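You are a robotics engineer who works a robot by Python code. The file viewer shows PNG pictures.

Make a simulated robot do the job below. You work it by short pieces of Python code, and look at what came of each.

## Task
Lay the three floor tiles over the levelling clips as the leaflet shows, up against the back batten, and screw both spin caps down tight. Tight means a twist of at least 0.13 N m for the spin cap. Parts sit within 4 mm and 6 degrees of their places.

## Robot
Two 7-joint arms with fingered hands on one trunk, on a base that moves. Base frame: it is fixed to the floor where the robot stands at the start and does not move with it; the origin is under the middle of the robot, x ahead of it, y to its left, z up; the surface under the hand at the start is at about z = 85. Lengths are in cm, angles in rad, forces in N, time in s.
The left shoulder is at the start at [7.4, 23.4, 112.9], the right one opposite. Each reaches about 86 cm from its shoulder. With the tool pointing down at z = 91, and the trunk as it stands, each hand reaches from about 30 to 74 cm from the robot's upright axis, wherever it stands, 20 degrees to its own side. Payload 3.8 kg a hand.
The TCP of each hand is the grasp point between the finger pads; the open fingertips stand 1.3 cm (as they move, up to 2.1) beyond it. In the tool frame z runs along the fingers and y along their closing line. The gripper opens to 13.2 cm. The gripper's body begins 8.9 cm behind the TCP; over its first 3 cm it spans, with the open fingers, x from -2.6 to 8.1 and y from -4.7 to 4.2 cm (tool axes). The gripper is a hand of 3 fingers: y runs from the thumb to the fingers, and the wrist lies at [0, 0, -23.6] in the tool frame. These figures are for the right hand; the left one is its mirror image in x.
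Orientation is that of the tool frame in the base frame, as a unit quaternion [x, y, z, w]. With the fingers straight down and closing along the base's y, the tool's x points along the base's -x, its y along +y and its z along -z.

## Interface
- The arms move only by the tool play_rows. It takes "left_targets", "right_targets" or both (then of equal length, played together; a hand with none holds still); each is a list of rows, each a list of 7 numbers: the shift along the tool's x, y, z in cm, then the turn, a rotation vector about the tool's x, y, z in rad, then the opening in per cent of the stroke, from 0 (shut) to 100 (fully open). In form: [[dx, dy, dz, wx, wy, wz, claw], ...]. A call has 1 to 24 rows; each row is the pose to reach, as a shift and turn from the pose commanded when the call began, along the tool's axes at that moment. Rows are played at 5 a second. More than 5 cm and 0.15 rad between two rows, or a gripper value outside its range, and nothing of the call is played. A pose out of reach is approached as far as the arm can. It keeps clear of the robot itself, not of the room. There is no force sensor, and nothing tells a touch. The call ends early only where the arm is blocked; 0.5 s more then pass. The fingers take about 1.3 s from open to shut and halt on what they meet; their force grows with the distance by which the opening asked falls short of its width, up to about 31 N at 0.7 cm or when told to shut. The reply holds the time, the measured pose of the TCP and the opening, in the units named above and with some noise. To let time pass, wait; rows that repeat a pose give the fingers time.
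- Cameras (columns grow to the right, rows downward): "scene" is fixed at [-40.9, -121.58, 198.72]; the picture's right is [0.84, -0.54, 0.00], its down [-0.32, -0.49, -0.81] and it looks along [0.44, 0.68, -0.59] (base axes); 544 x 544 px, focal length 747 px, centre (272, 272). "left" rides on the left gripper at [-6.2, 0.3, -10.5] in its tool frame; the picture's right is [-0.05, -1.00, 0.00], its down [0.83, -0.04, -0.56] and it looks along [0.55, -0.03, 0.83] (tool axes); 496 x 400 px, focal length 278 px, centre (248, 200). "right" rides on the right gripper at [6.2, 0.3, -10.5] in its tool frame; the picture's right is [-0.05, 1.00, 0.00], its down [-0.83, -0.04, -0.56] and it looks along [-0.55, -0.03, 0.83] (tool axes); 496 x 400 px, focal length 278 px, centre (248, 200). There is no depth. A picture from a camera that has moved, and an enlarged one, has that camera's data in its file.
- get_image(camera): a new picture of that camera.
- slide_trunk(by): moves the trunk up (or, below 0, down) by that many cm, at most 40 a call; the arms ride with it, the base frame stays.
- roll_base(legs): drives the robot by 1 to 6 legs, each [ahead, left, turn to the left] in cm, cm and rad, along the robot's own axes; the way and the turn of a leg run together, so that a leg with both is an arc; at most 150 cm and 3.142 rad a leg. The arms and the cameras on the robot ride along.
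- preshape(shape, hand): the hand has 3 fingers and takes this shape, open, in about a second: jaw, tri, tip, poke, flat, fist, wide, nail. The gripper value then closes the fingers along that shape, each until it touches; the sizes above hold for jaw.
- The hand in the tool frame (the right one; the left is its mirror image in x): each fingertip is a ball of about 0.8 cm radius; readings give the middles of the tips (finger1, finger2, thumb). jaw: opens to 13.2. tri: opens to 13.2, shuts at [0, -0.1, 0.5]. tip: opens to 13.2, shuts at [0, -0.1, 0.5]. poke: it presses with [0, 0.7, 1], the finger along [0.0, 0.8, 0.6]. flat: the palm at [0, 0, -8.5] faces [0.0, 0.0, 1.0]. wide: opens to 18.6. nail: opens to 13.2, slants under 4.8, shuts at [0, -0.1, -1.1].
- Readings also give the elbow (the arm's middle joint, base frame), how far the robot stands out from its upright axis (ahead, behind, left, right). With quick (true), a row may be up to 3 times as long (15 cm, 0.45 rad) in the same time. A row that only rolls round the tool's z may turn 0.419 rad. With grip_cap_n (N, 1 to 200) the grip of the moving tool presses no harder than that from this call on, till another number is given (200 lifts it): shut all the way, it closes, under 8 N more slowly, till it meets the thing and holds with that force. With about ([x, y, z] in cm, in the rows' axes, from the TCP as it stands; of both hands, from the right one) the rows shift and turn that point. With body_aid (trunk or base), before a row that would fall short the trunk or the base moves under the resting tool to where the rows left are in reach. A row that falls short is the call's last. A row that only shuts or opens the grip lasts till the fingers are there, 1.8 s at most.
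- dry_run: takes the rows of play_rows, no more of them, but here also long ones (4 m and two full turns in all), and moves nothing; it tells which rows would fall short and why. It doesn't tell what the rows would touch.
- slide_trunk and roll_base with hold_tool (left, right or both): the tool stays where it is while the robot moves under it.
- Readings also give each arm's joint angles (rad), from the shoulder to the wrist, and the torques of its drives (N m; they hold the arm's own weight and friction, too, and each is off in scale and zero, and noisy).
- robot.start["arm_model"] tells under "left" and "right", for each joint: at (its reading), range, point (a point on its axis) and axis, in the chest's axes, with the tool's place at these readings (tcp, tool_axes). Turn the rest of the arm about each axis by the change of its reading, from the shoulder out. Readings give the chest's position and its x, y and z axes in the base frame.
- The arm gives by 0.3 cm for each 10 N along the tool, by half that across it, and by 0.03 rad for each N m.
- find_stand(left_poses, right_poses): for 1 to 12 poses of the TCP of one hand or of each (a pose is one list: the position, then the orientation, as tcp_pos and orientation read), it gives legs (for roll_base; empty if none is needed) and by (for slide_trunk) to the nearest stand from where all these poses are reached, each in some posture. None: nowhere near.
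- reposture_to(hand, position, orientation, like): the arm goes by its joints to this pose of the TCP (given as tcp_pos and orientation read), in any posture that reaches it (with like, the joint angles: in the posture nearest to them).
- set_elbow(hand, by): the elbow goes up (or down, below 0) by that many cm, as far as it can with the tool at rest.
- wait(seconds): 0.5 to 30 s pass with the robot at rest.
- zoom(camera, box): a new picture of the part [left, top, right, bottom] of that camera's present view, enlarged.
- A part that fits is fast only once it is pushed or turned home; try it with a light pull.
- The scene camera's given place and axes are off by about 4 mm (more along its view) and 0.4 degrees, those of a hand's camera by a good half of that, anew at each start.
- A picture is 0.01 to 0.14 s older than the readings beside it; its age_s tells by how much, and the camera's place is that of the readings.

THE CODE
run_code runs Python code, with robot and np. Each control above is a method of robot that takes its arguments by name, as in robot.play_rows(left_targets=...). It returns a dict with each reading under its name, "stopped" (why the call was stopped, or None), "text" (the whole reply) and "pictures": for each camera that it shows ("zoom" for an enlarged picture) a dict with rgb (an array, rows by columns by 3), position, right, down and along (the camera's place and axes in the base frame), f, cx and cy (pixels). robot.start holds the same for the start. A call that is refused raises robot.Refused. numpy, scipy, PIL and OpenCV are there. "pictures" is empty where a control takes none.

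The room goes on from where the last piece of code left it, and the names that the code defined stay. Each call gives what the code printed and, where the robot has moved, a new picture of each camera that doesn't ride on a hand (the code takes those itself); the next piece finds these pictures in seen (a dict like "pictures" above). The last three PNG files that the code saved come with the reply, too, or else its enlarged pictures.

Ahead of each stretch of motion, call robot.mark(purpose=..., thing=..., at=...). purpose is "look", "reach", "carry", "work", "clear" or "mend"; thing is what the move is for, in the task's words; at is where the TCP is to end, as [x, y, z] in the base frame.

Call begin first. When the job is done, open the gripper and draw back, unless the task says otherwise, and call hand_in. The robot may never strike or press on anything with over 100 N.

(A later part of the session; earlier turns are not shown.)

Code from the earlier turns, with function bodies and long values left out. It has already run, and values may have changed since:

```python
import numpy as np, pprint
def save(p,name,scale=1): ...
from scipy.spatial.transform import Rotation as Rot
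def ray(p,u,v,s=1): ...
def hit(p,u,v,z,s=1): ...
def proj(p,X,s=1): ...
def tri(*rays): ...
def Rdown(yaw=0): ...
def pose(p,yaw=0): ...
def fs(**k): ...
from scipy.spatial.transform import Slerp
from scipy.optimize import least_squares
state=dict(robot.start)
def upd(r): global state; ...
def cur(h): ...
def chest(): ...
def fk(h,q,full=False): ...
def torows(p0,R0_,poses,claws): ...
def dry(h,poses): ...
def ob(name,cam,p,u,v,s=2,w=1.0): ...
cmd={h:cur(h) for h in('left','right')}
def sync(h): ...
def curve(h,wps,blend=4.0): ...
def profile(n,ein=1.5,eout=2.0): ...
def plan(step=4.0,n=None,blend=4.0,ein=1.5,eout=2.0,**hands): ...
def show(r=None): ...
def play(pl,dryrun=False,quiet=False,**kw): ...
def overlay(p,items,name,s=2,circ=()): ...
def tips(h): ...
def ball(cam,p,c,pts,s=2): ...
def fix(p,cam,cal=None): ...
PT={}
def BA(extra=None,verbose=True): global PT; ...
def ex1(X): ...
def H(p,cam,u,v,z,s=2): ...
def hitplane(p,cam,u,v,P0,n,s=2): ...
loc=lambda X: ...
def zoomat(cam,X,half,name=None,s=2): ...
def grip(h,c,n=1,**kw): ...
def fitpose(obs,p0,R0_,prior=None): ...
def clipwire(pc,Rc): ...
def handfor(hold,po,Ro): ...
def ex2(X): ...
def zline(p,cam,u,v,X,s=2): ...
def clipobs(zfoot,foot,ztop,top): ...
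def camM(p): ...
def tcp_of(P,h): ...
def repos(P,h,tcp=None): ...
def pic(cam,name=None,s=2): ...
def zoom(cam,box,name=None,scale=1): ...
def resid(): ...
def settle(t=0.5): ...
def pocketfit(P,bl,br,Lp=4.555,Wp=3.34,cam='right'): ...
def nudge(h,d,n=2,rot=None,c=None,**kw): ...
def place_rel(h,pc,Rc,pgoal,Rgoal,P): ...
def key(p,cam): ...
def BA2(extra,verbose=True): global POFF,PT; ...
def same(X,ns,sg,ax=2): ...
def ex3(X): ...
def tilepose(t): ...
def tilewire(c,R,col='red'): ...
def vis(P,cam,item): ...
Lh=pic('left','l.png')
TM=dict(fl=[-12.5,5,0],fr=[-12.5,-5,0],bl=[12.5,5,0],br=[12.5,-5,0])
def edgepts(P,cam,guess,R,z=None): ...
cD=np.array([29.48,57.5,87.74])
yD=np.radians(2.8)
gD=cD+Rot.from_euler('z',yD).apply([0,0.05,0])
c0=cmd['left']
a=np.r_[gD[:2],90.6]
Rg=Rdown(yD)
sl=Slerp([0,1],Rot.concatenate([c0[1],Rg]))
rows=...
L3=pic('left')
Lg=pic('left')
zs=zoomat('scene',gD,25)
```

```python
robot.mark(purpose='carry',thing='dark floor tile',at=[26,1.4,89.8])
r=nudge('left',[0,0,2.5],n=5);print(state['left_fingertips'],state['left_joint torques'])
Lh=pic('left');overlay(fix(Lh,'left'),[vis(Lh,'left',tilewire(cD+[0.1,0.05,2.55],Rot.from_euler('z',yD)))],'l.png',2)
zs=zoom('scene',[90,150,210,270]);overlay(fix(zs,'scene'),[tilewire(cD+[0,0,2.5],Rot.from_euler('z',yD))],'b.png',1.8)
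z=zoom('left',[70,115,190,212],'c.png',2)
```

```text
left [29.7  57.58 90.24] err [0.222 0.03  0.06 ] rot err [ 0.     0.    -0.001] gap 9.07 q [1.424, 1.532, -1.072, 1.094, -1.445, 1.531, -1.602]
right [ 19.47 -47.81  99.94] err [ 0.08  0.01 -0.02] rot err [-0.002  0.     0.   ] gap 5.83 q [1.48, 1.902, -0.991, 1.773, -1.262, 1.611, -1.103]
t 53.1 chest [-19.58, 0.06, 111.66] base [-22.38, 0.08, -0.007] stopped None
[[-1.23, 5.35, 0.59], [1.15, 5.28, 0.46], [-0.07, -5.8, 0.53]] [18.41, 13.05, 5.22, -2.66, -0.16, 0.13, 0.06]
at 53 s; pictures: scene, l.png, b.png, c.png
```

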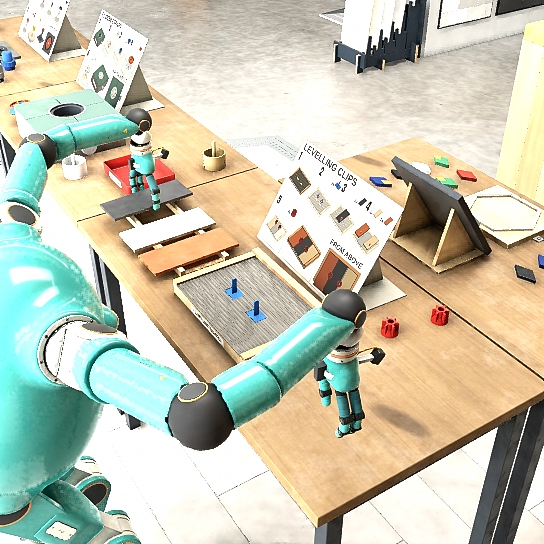

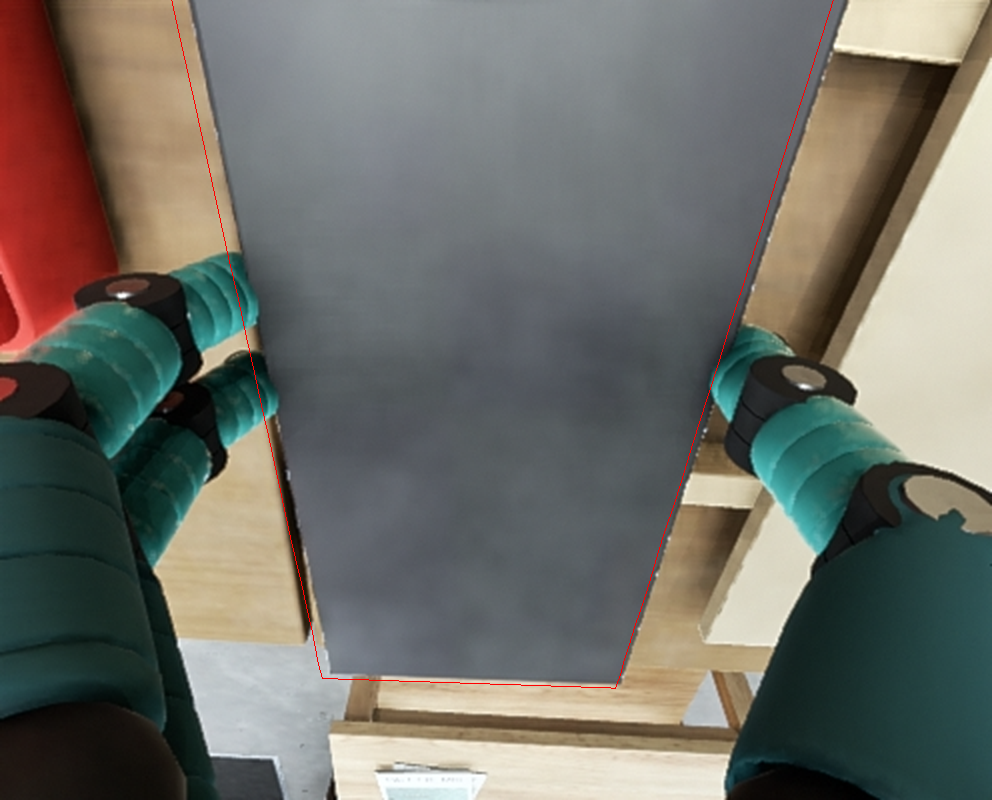

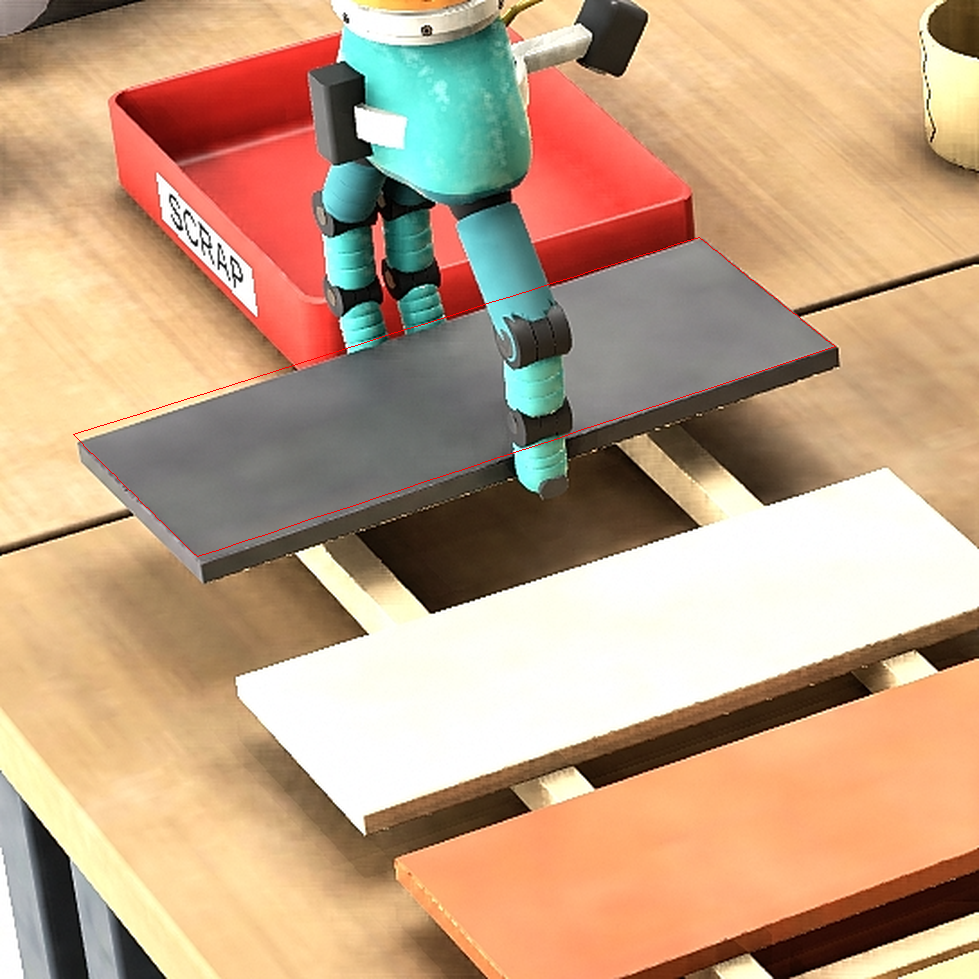

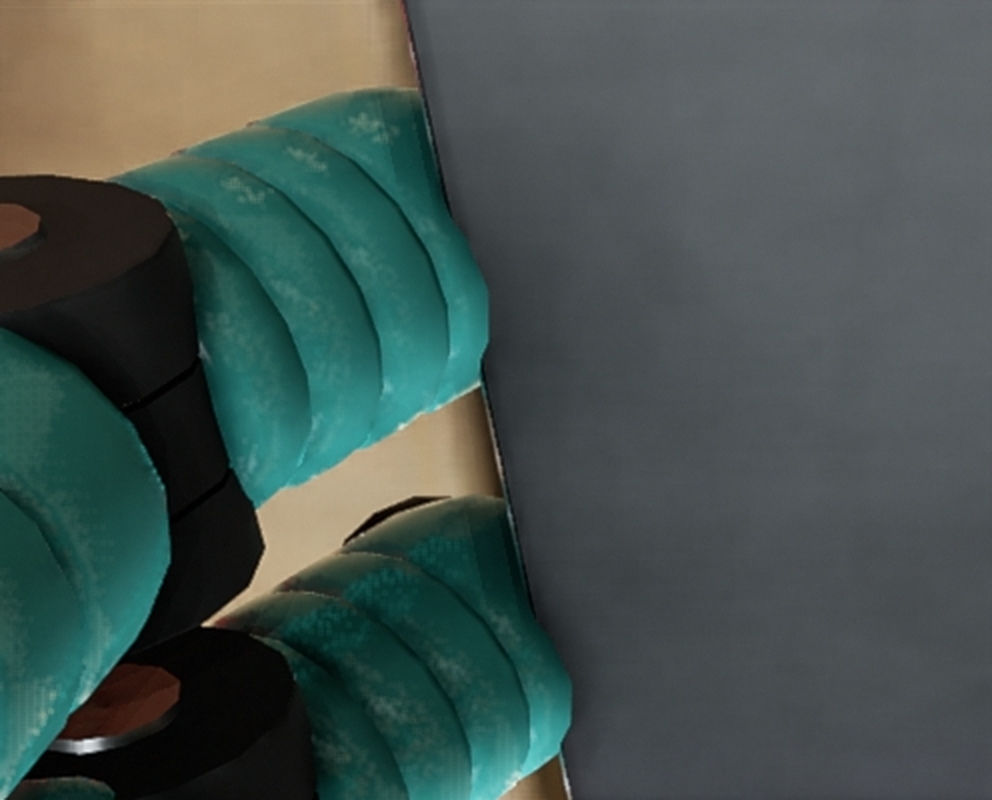

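```python
def fittile(P,cam,corners,ledge,redge,c0_,R0_,s=2,extra=(),prior=(0.01,0.01,0.01,0.05,0.05,0.05)):
    """corners: dict name->(u,v); ledge/redge: pixels on the left/right top edge; extra: (picture,cam,model point,u,v,s)"""
    q=fix(P,cam)
    def res(x):
        c=c0_+x[:3];R=Rot.from_rotvec(x[3:])*R0_;r=list(x*np.array(prior))
        for k,(u,v) in corners.items():
            W=c+R.apply(TM[k]);r+=list((proj(q,W)-[u/s,v/s])/q['f']*np.linalg.norm(W-q['position']))
        for pts,yy in((ledge,5),(redge,-5)):
            for u,v in pts:
                o,d=ray(q,u,v,s);n=np.cross(d,R.apply([1,0,0]));r.append((c+R.apply([0,yy,0])-o)@n/np.linalg.norm(n))
        for p2,cam2,X,u,v,s2 in extra:
            q2=fix(p2,cam2);W=c+R.apply(X);r+=list((proj(q2,W)-[u/s2,v/s2])/q2['f']*np.linalg.norm(W-q2['position'])*0.3)
        return r
    so=least_squares(res,np.zeros(6));print('tile fit rms',np.sqrt(np.mean(so.fun[6:]**2)))
    return c0_+so.x[:3],Rot.from_rotvec(so.x[3:])*R0_
ct,Rtile=fittile(Lh,'left',dict(fl=(329,673),fr=(622,684)),[(190,0),(237,235)],[(847,0),(752,290)],cD+[0,0,2.5],Rot.from_euler('z',yD),prior=(0.01,0.01,0.01,1,0.05,0.05))
print(ct,Rtile.as_euler('zyx',degrees=True))
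holdT=(Lh['R'].inv().apply(ct-Lh['tcp']),Lh['R'].inv()*Rtile);print(holdT[0])
YAW=0.006
def Rtil(roll=0,pitch=0,yaw=0): return Rot.from_euler('z',YAW+yaw)*Rot.from_euler('y',pitch)*Rot.from_euler('x',roll)
pt,Rt=handfor(holdT,[25.9,0.85,95.0],Rtil(np.radians(-10)));print(pt)
c0=cmd['left'];Rm=handfor(holdT,[0,0,0],Rtil(0))[1]
pl=plan(step=3.2,ein=2.5,eout=3,left=[(c0[0]+[-0.3,-3,7],c0[1],64),((27,20,97.5),Rm,64),(pt+[0,0.5,2.2],Rt,64),(pt,Rt,64)])
r=play(pl,dryrun=True)
if r['text'].startswith('every'):
    r=play(pl);print(state['left_fingertips'],state['left_joint torques'])
    L4=pic('left','l.png');zs=zoom('scene',[185,225,305,345],'b.png',1.8);z=zoom('left',[70,115,190,212],'c.png',2)
```

```text
tile fit rms 0.0074885364863799845
[29.728 57.333 90.222] [ 2.752 -0.156 -0.178]
[-0.016 -0.248  0.017]
[25.882  1.098 94.976]
23 rows; every row is in reach
left fingertips at the last pose, as now bent (base frame): [[27.3, 6.2, 93.5], [24.9, 6.2, 93.6], [26.1, -4.8, 95.4]]
left [26.16  0.82 94.89] err [ 0.278 -0.278 -0.086] rot err [-0.002  0.     0.003] gap 9.01 q [1.836, 0.778, -1.096, 1.709, -1.496, 1.571, -0.227]
right [ 19.46 -47.84  99.91] err [ 0.07 -0.02 -0.05] rot err [0. 0. 0.] gap 5.83 q [1.487, 1.908, -0.984, 1.773, -1.258, 1.618, -1.103]
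t 58.0 chest [-19.41, 0.08, 111.38] base [-22.38, 0.08, -0.007] stopped None
[[-1.23, 5.35, 0.59], [1.15, 5.28, 0.46], [-0.07, -5.8, 0.53]] [24.62, 6.12, 6.2, -1.48, -0.03, -0.52, 0.06]
at 58 s; pictures: scene, l.png, b.png, c.png
```

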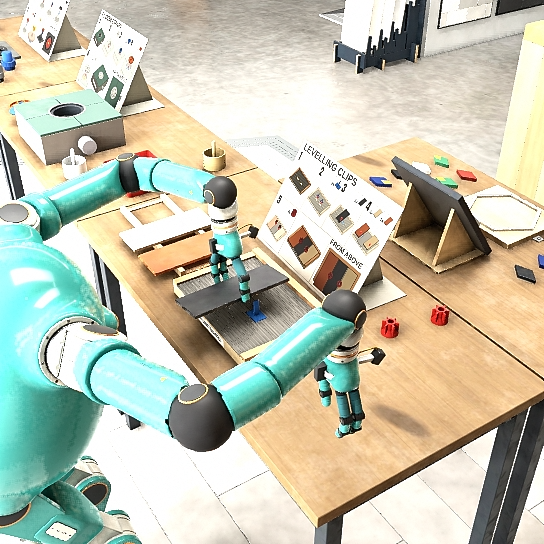

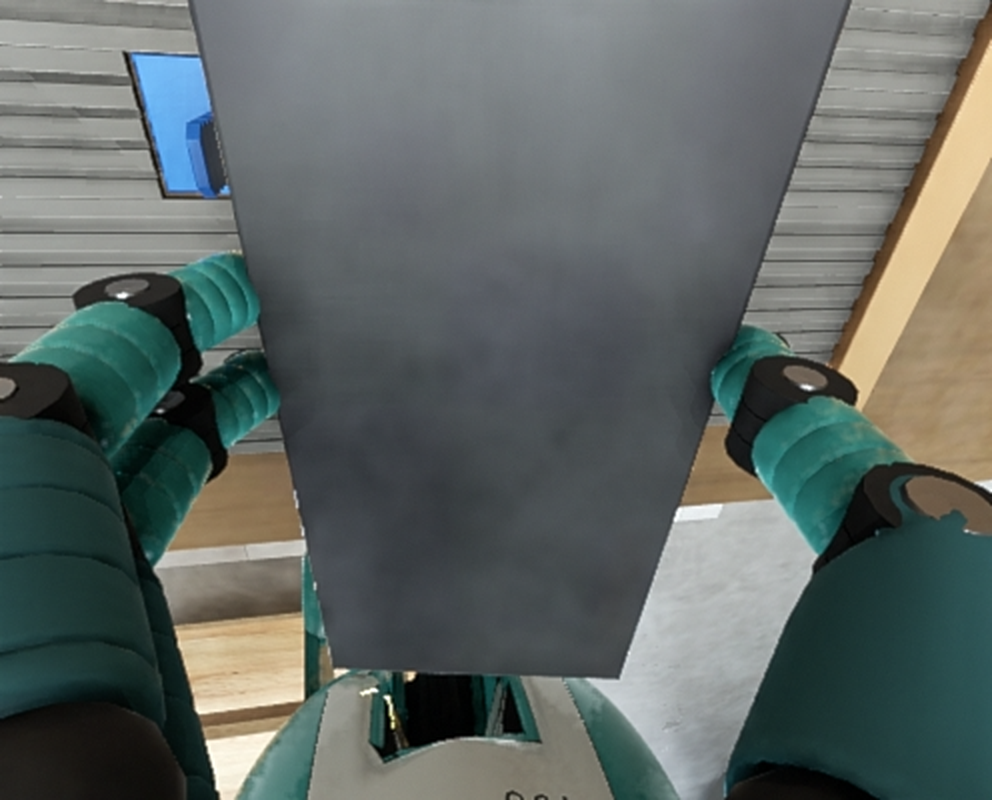

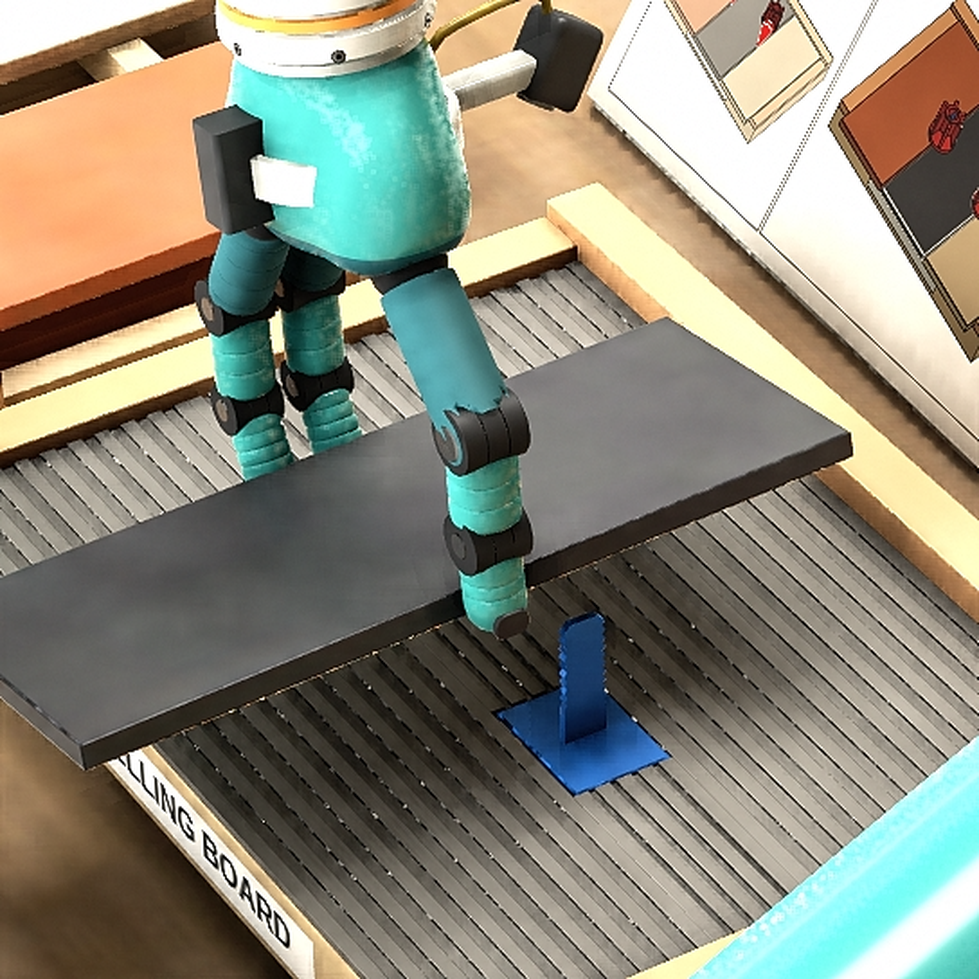

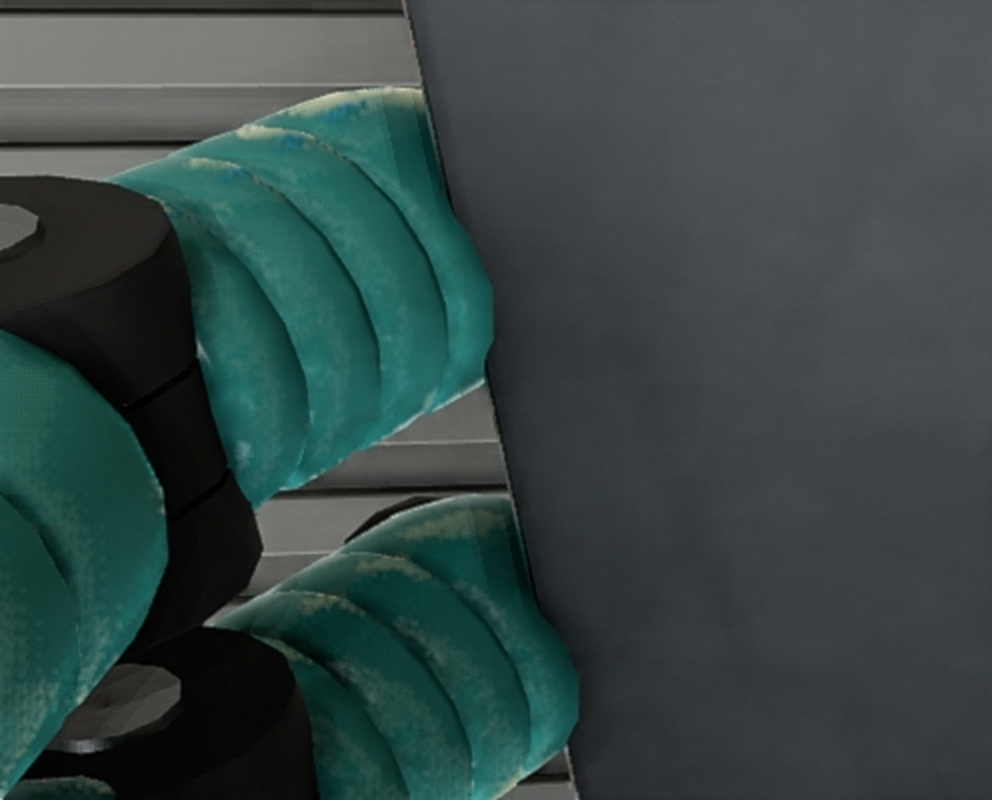

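```python
z1=zoom('left',[50,15,160,105],'a.png',2)
z2=zoom('left',[150,290,330,400],'b.png',2)
z3=zoom('left',[360,0,496,200],'c.png',2)
```

```text
at 58 s; pictures: a.png, b.png, c.png
```

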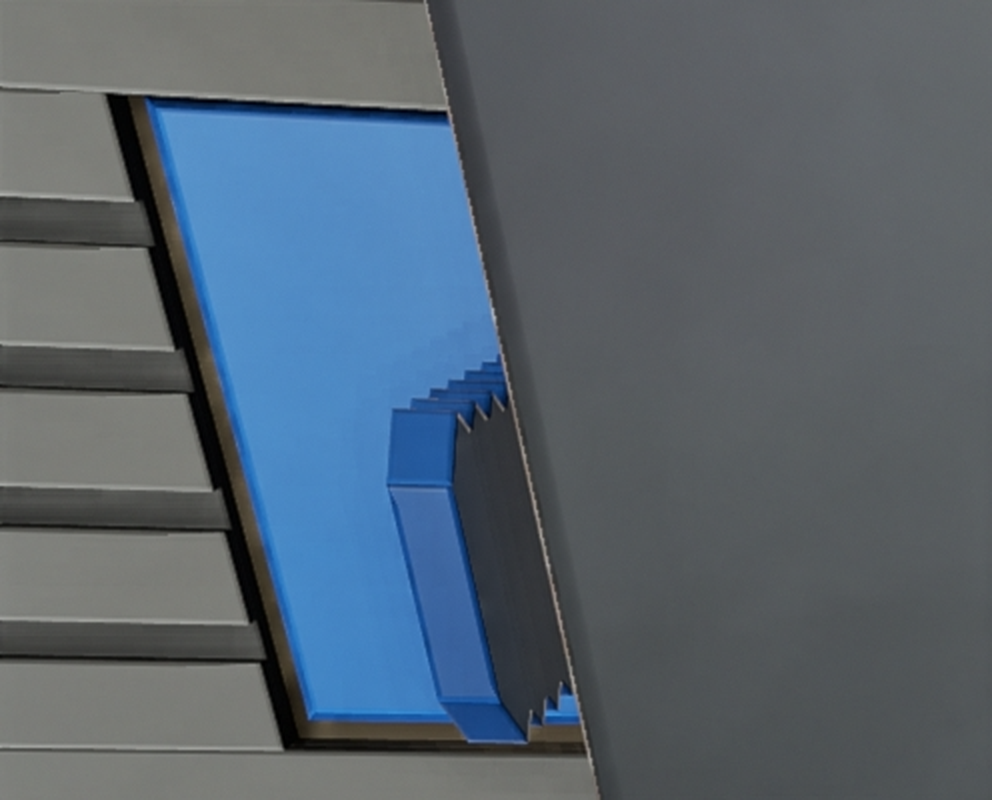

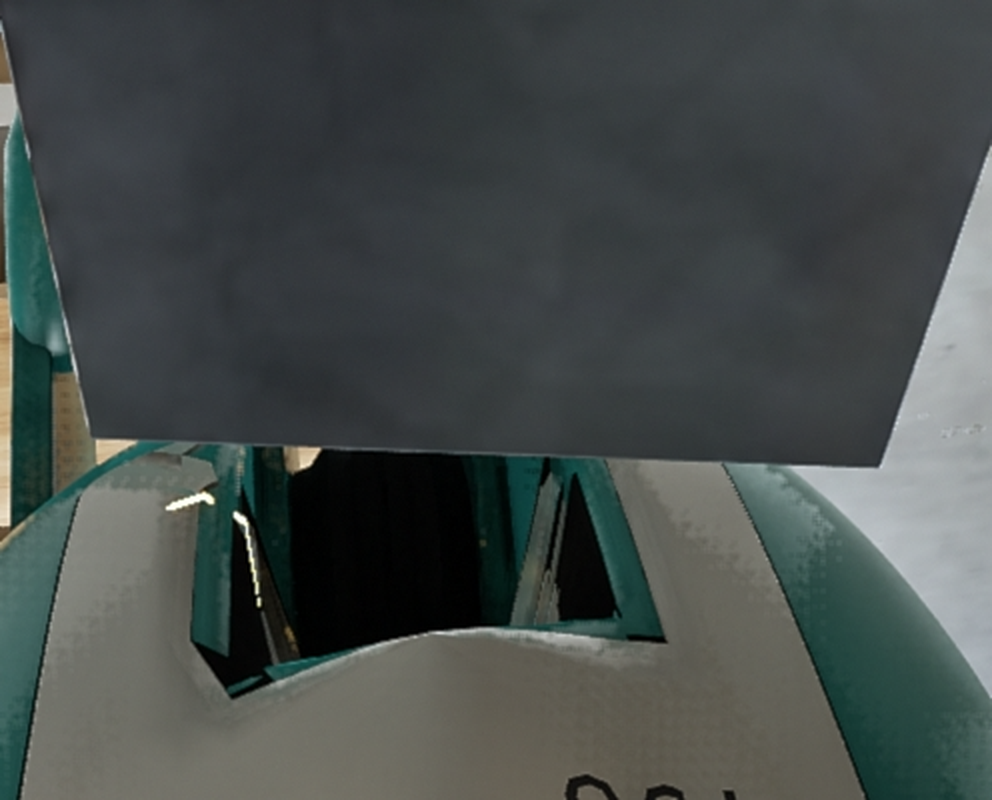

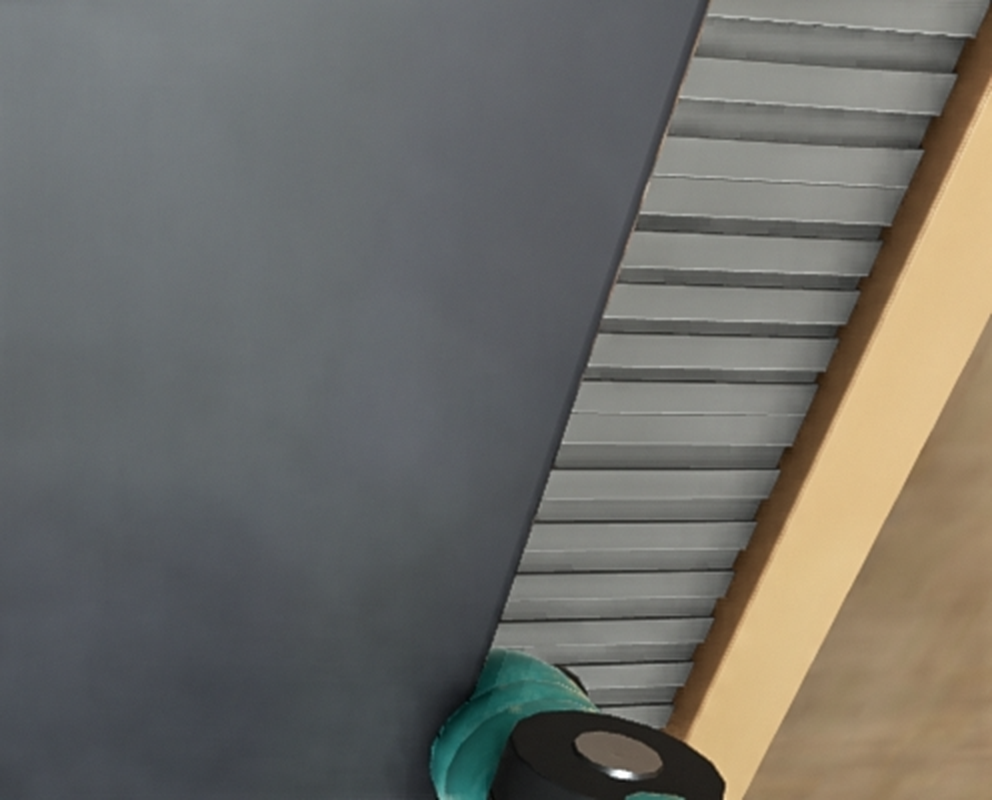

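```python
O=np.array([29.42,1.40,88.5]);RT=Rot.from_euler('z',YAW)
W=lambda X:O+RT.apply(X)
T=lambda X:RT.inv().apply(np.array(X)-O)
print({k:np.round(T(PT[k]),2) for k in('p1_bl','p1_fl','p2_br','p2_fr','s1_top','s2_top','batL_fi','batR_fi','batB_ir')})
def register(cam,pts=(),lines=(),sig=(0.15,0.003)):
    """pts:(P,worldpoint,u,v); lines:(P,point,dir,u,v). returns function that corrects any picture of this moment"""
    def app(P,x):
        q=fix(P,cam);Rr=Rot.from_rotvec(x[3:]);q['position']=q['position']+x[:3]
        for k in('right','down','along'): q[k]=Rr.apply(q[k])
        return q
    def res(x):
        r=list(x[:3]/sig[0])+list(x[3:]/sig[1])
        for P,X,u,v in pts:
            q=app(P,x);r+=list((proj(q,X)-[u/2,v/2])/q['f']*np.linalg.norm(X-q['position'])/0.02)
        for P,X,dr,u,v in lines:
            o,d=ray(app(P,x),u,v,2);n=np.cross(d,dr);r.append((X-o)@n/np.linalg.norm(n)/0.02)
        return r
    s=least_squares(res,np.zeros(6));print('register',s.x[:3],np.degrees(s.x[3:]),'res',np.round(s.fun[6:]*0.02,3))
    return (lambda P:app(P,s.x)),s.x
def fitT(pts,lines,c0_,R0_,prior=(0.01,0.01,0.01,0.5,0.05,0.05)):
    """pts:(q,model,u,v,s); lines:(q,y,z,u,v,s) with q corrected pictures"""
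    def res(x):
        c=c0_+x[:3];R=Rot.from_rotvec(x[3:])*R0_;r=list(x*np.array(prior))
        for q,X,u,v,s in pts:
            Wp=c+R.apply(X);r+=list((proj(q,Wp)-[u/s,v/s])/q['f']*np.linalg.norm(Wp-q['position'])*(1 if s==2 else 0.3))
        for q,yy,zz,u,v,s in lines:
            o,d=ray(q,u,v,s);n=np.cross(d,R.apply([1,0,0]));r.append((c+R.apply([0,yy,zz])-o)@n/np.linalg.norm(n))
        return r
    so=least_squares(res,np.zeros(6));c=c0_+so.x[:3];R=Rot.from_rotvec(so.x[3:])*R0_
    print('tile rms %.3f'%np.sqrt(np.mean(so.fun[6:]**2)),'centre(tray)',T(c),'yaw,pitch,roll',(RT.inv()*R).as_euler('ZYX',degrees=True))
    return c,R
ex_=RT.apply([1,0,0]);ey_=RT.apply([0,1,0])
Q,xr=register('left',[(z1,PT['p1_bl'],106,93),(z1,PT['p1_fl'],285,749),(z1,PT['s1_top'],444.5,594),(z3,W([1.67,-15.375,0]),907,187),(z3,W([-1.67,-15.375,0]),803,417)],[(z3,W([0,-15.375,0]),ex_,686,686)])
ct,Rtile=fitT([(Q(z2),TM['fl'],91,436,2),(Q(z2),TM['fr'],880,467,2)],[(Q(z1),5,-0.07,425,0,2),(Q(z1),5,-0.07,598,800,2),(Q(z3),-5,-0.07,711,0,2),(Q(z3),-5,-0.07,492,648,2)],np.array([26,0.6,95]),Rtil(np.radians(-10)))
def section(c,R,x=0):
    """corners of the tile's cross-section at tray x (tray frame): left top, left bottom, right top, right bottom"""
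    out=[]
    for y_,z_ in((5,0),(5,-0.8),(-5,0),(-5,-0.8)):
        a=T(c+R.apply([0,y_,z_]));d=(RT.inv()*R).apply([1,0,0]);out.append((a+d*(x-a[0])/d[0])[1:])
    return np.array(out)
print(section(ct,Rtile))
S=fix(zs,'scene');print([ (proj(S,ct+Rtile.apply(TM[k]),1.8)) for k in('fr','bl','br')],'seen (81,748) (666,318) (851,432)')
```

```text
{'p1_bl': array([ 1.67,  7.42, -0.  ]), 'p1_fl': array([-1.67,  7.4 ,  0.  ]), 'p2_br': array([ 1.66, -7.4 , -0.  ]), 'p2_fr': array([-1.66, -7.41, -0.  ]), 's1_top': array([0.05, 5.03, 4.23]), 's2_top': array([ 0.05, -5.16,  4.23]), 'batL_fi': array([-10.4 ,  15.37,   0.6 ]), 'batR_fi': array([-10.47, -15.45,   0.59]), 'batB_ir': array([ 12.47, -17.45,   1.17])}
register [-0.145  0.074 -0.046] [ 0.218 -0.163  0.041] res [-0.009  0.003 -0.004 -0.016  0.005  0.02  -0.021  0.041  0.047 -0.042 -0.025]
tile rms 0.009 centre(tray) [-3.644 -0.714  6.35 ] yaw,pitch,roll [ 0.414 -1.731 -9.972]
[[ 4.237  5.595]
 [ 4.098  4.807]
 [-5.613  7.326]
 [-5.751  6.537]]
[array([ 78.648, 750.994]), array([664.556, 313.21 ]), array([848.86 , 429.376])] seen (81,748) (666,318) (851,432)
at 58 s; pictures: none, as the robot has not moved
```

```python
def goal_edge(xc,yl,zl,roll,side=1,yaw=0):
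    R=Rtil(np.radians(roll),0,yaw);return W([xc,yl,zl])-R.apply([0,5*side,0]),R
def cmd_for(h,c,R,cg,Rg,tcp_true):
    dR=Rg*R.inv();return cmd[h][0]+(cg+dR.apply(tcp_true-c)-tcp_true),dR*cmd[h][1]
tcp_true=L4['tcp']+xr[:3]
w1=cmd_for('left',ct,Rtile,*goal_edge(-3.6,4.45,3.95,-10),tcp_true);w2=cmd_for('left',ct,Rtile,*goal_edge(-3.6,5.15,3.8,-10),tcp_true)
print(w1[0]-cmd['left'][0],w2[0]-cmd['left'][0])
r=play(plan(n=7,blend=0.3,left=[(*w1,64),(*w2,64)]));print(state['left_fingertips'],state['left_joint torques'])
z1=zoom('left',[30,15,140,105],'a.png',2);z2=zoom('left',[150,290,330,400]);z3=zoom('left',[360,0,496,200],'c.png',2)
zs=zoom('scene',[215,268,275,328],'b.png',1.8)
```

```text
[ 0.044  0.239 -1.539] [ 0.04   0.939 -1.689]
left [26.02  2.   93.2 ] err [ 0.097 -0.036 -0.086] rot err [-0.001  0.003 -0.002] gap 9.01 q [1.799, 0.794, -1.101, 1.702, -1.487, 1.562, -0.269]
right [ 19.47 -47.85  99.91] err [ 0.08 -0.03 -0.05] rot err [0. 0. 0.] gap 5.83 q [1.487, 1.909, -0.984, 1.773, -1.257, 1.618, -1.103]
t 59.7 chest [-19.41, 0.08, 111.38] base [-22.38, 0.08, -0.007] stopped None
[[-1.23, 5.35, 0.59], [1.15, 5.28, 0.46], [-0.07, -5.8, 0.53]] [24.43, 6.3, 6.11, -1.0, 0.07, -0.38, 0.07]
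at 60 s; pictures: scene, a.png, c.png, b.png
```

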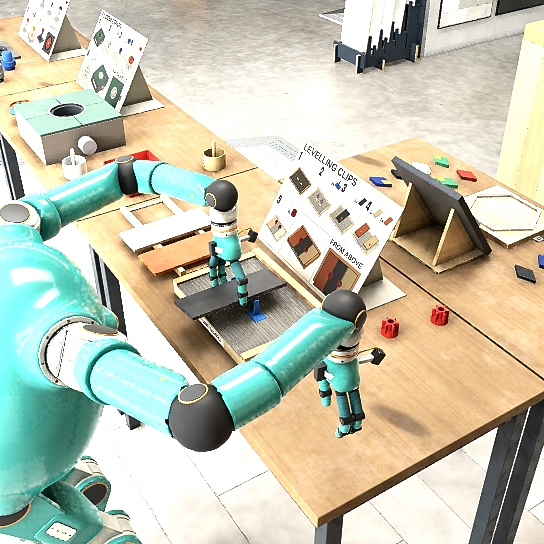

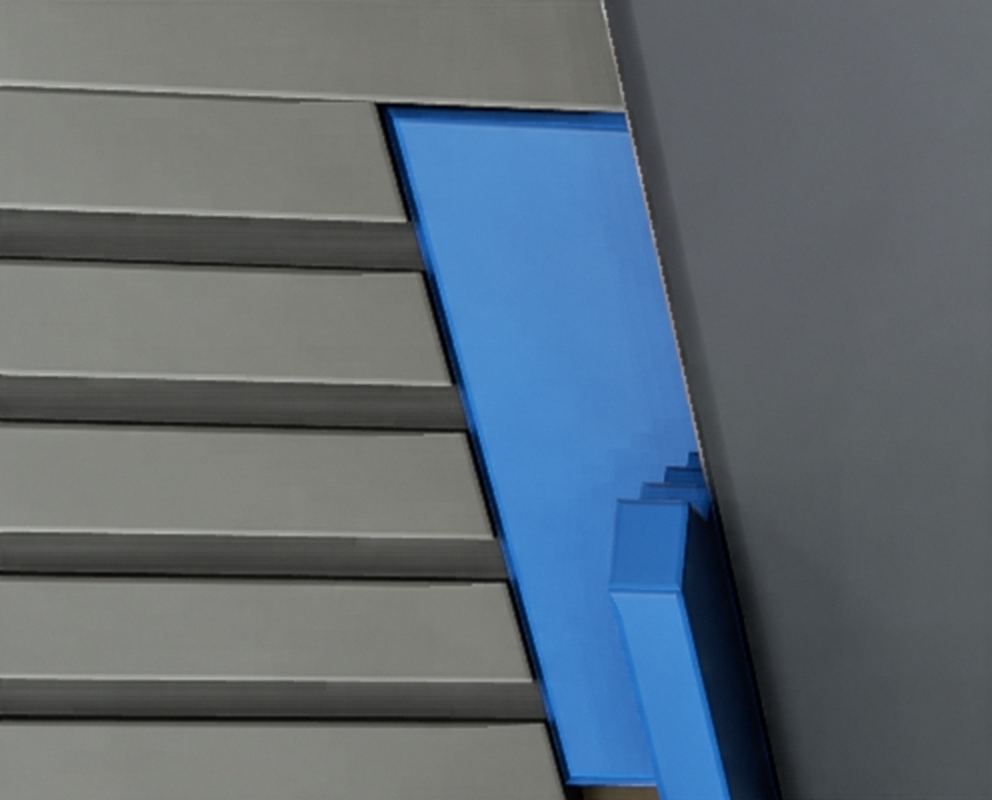

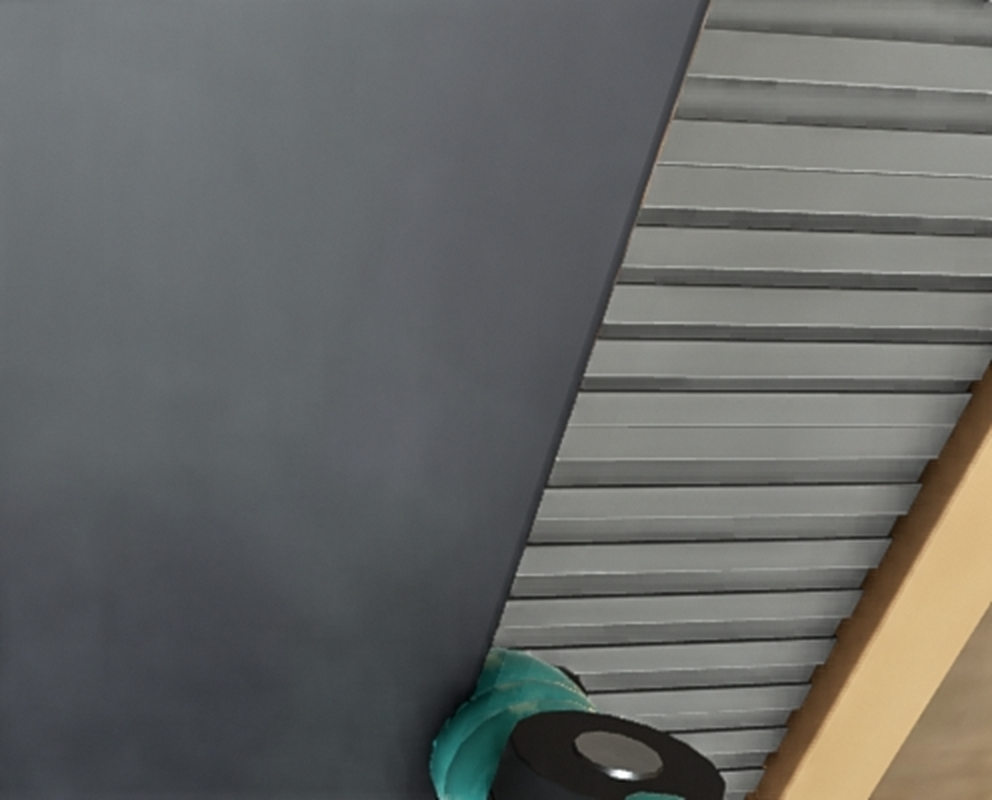

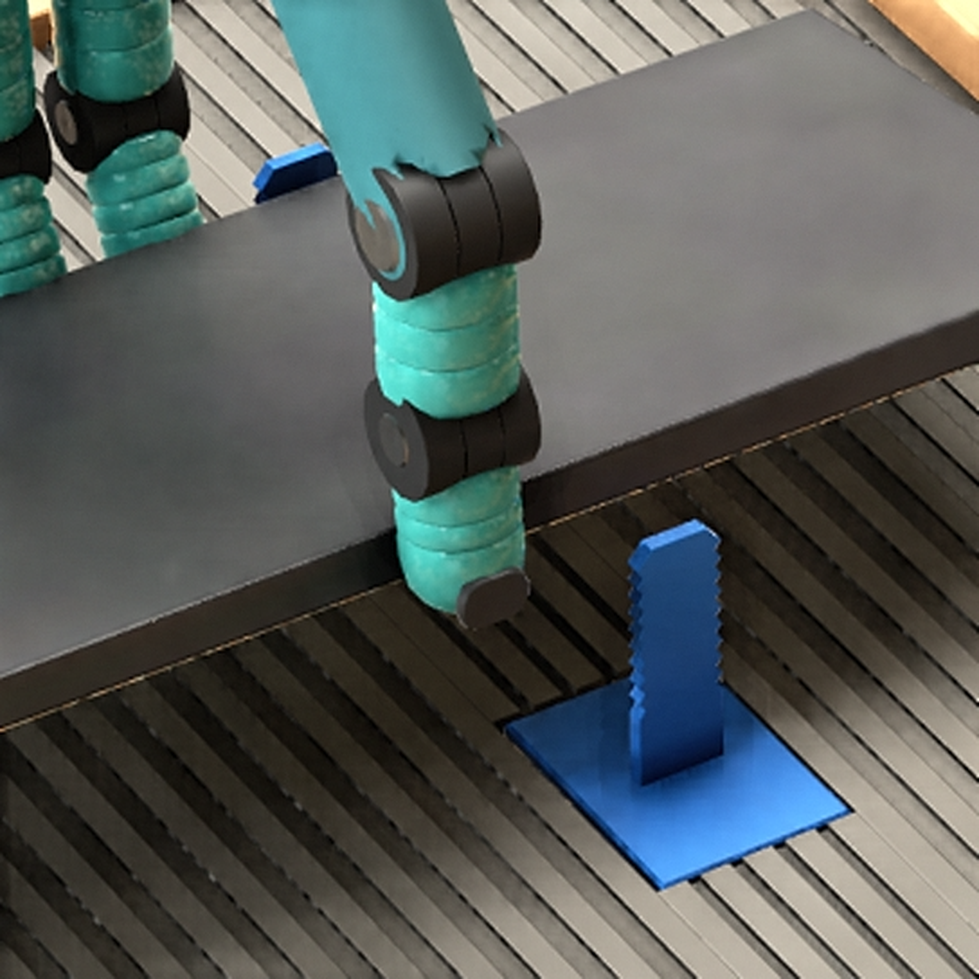

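```python
zq=zoom('left',[70,50,180,140],'a.png',2);z2=zoom('left',[150,290,330,400],'b.png',2)
Q,xr=register('left',[(z1,PT['p1_bl'],374,102),(z3,W([-1.67,-15.375,0]),953,427)],[(z3,W([0,-15.375,0]),ex_,763,766),(z1,W([0,7.41,0]),ex_,545,722)])
ct,Rtile=fitT([(Q(z2),TM['fl'],91,436,2),(Q(z2),TM['fr'],880,467,2)],[(Q(z1),5,-0.07,600,0,2),(Q(z1),5,-0.07,700,460,2),(Q(z3),-5,-0.07,711,0,2),(Q(z3),-5,-0.07,492,648,2)],np.array([26,1.6,93]),Rtil(np.radians(-10)))
print(section(ct,Rtile))
```

```text
register [ 0.081  0.056 -0.007] [0.017 0.122 0.054] res [-0.    -0.002 -0.014 -0.006  0.024  0.   ]
tile rms 0.009 centre(tray) [-3.604  0.415  4.751] yaw,pitch,roll [ -0.018   0.491 -10.17 ]
[[ 5.335  3.837]
 [ 5.194  3.05 ]
 [-4.508  5.603]
 [-4.649  4.816]]
at 60 s; pictures: a.png, b.png
```

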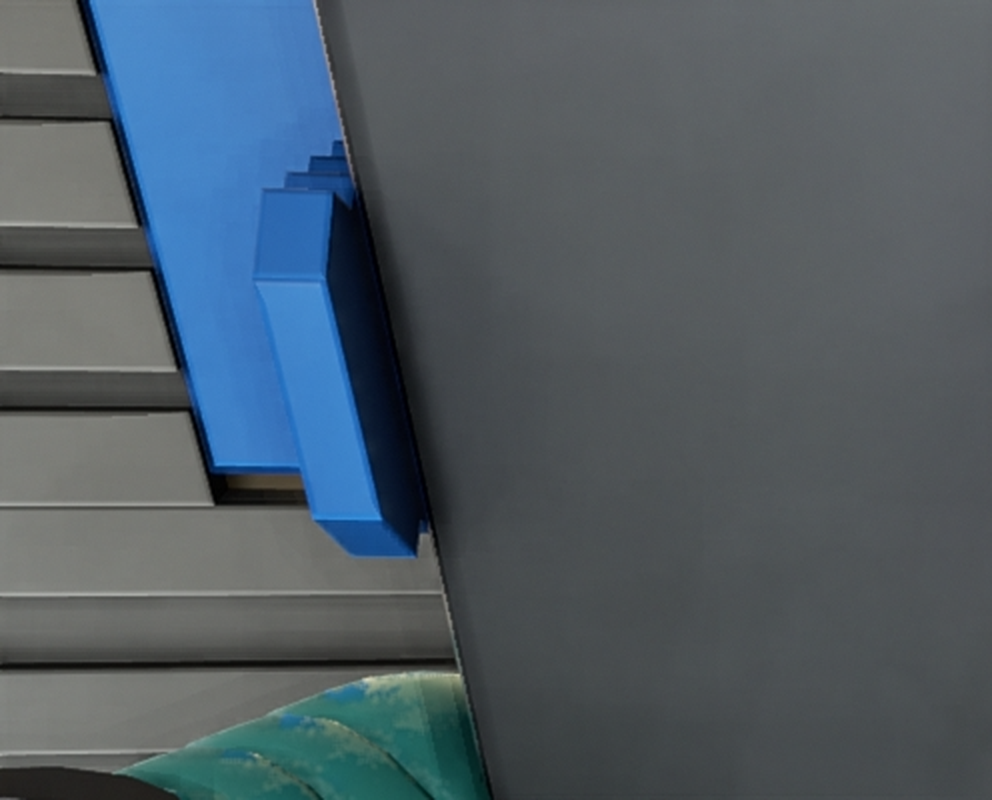

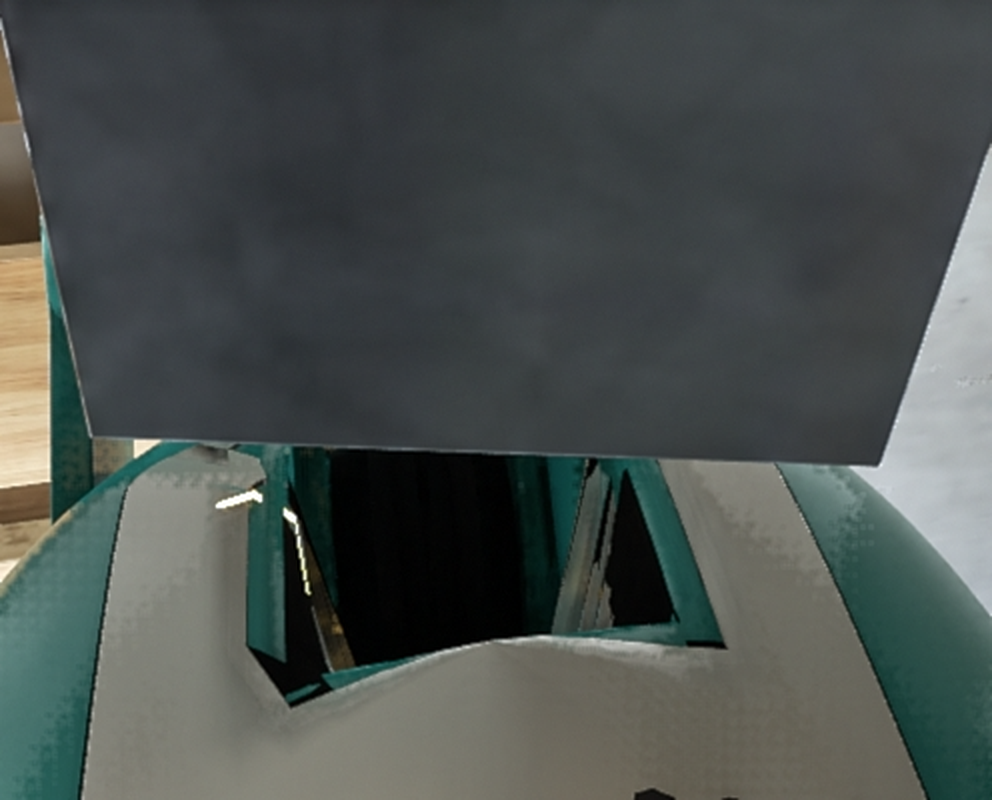

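```python
tcp_true=z1['tcp']+xr[:3]
ws=[cmd_for('left',ct,Rtile,*goal_edge(-3.6,y_,z_,ro),tcp_true)+(64,) for y_,z_,ro in[(5.3,3.75,-8),(5.27,3.6,-5),(5.22,3.35,-2),(5.15,2.95,0),(5.08,2.45,0),(5.04,1.95,0),(5.03,1.6,0),(5.03,1.5,0)]]
r=play({'left':ws});print(state['left_fingertips'],state['left_joint torques'])
L5=pic('left','l.png');z2=zoom('left',[150,290,330,400],'a.png',2)
zs=zoom('scene',[185,245,305,365],'b.png',1.8)
```

```text
left [26.06  1.54 90.14] err [ 0.131 -0.118  0.056] rot err [-0.    -0.003 -0.   ] gap 9.01 q [1.843, 0.679, -1.21, 1.627, -1.56, 1.641, -0.223]
right [ 19.47 -47.84  99.91] err [ 0.08 -0.02 -0.05] rot err [0. 0. 0.] gap 5.83 q [1.487, 1.908, -0.984, 1.773, -1.257, 1.618, -1.103]
t 61.5 chest [-19.41, 0.08, 111.38] base [-22.38, 0.08, -0.007] stopped None
[[-1.23, 5.35, 0.59], [1.15, 5.28, 0.46], [-0.07, -5.8, 0.53]] [25.05, 6.15, 5.94, -1.21, -0.16, -0.08, 0.1]
at 62 s; pictures: scene, l.png, a.png, b.png
```

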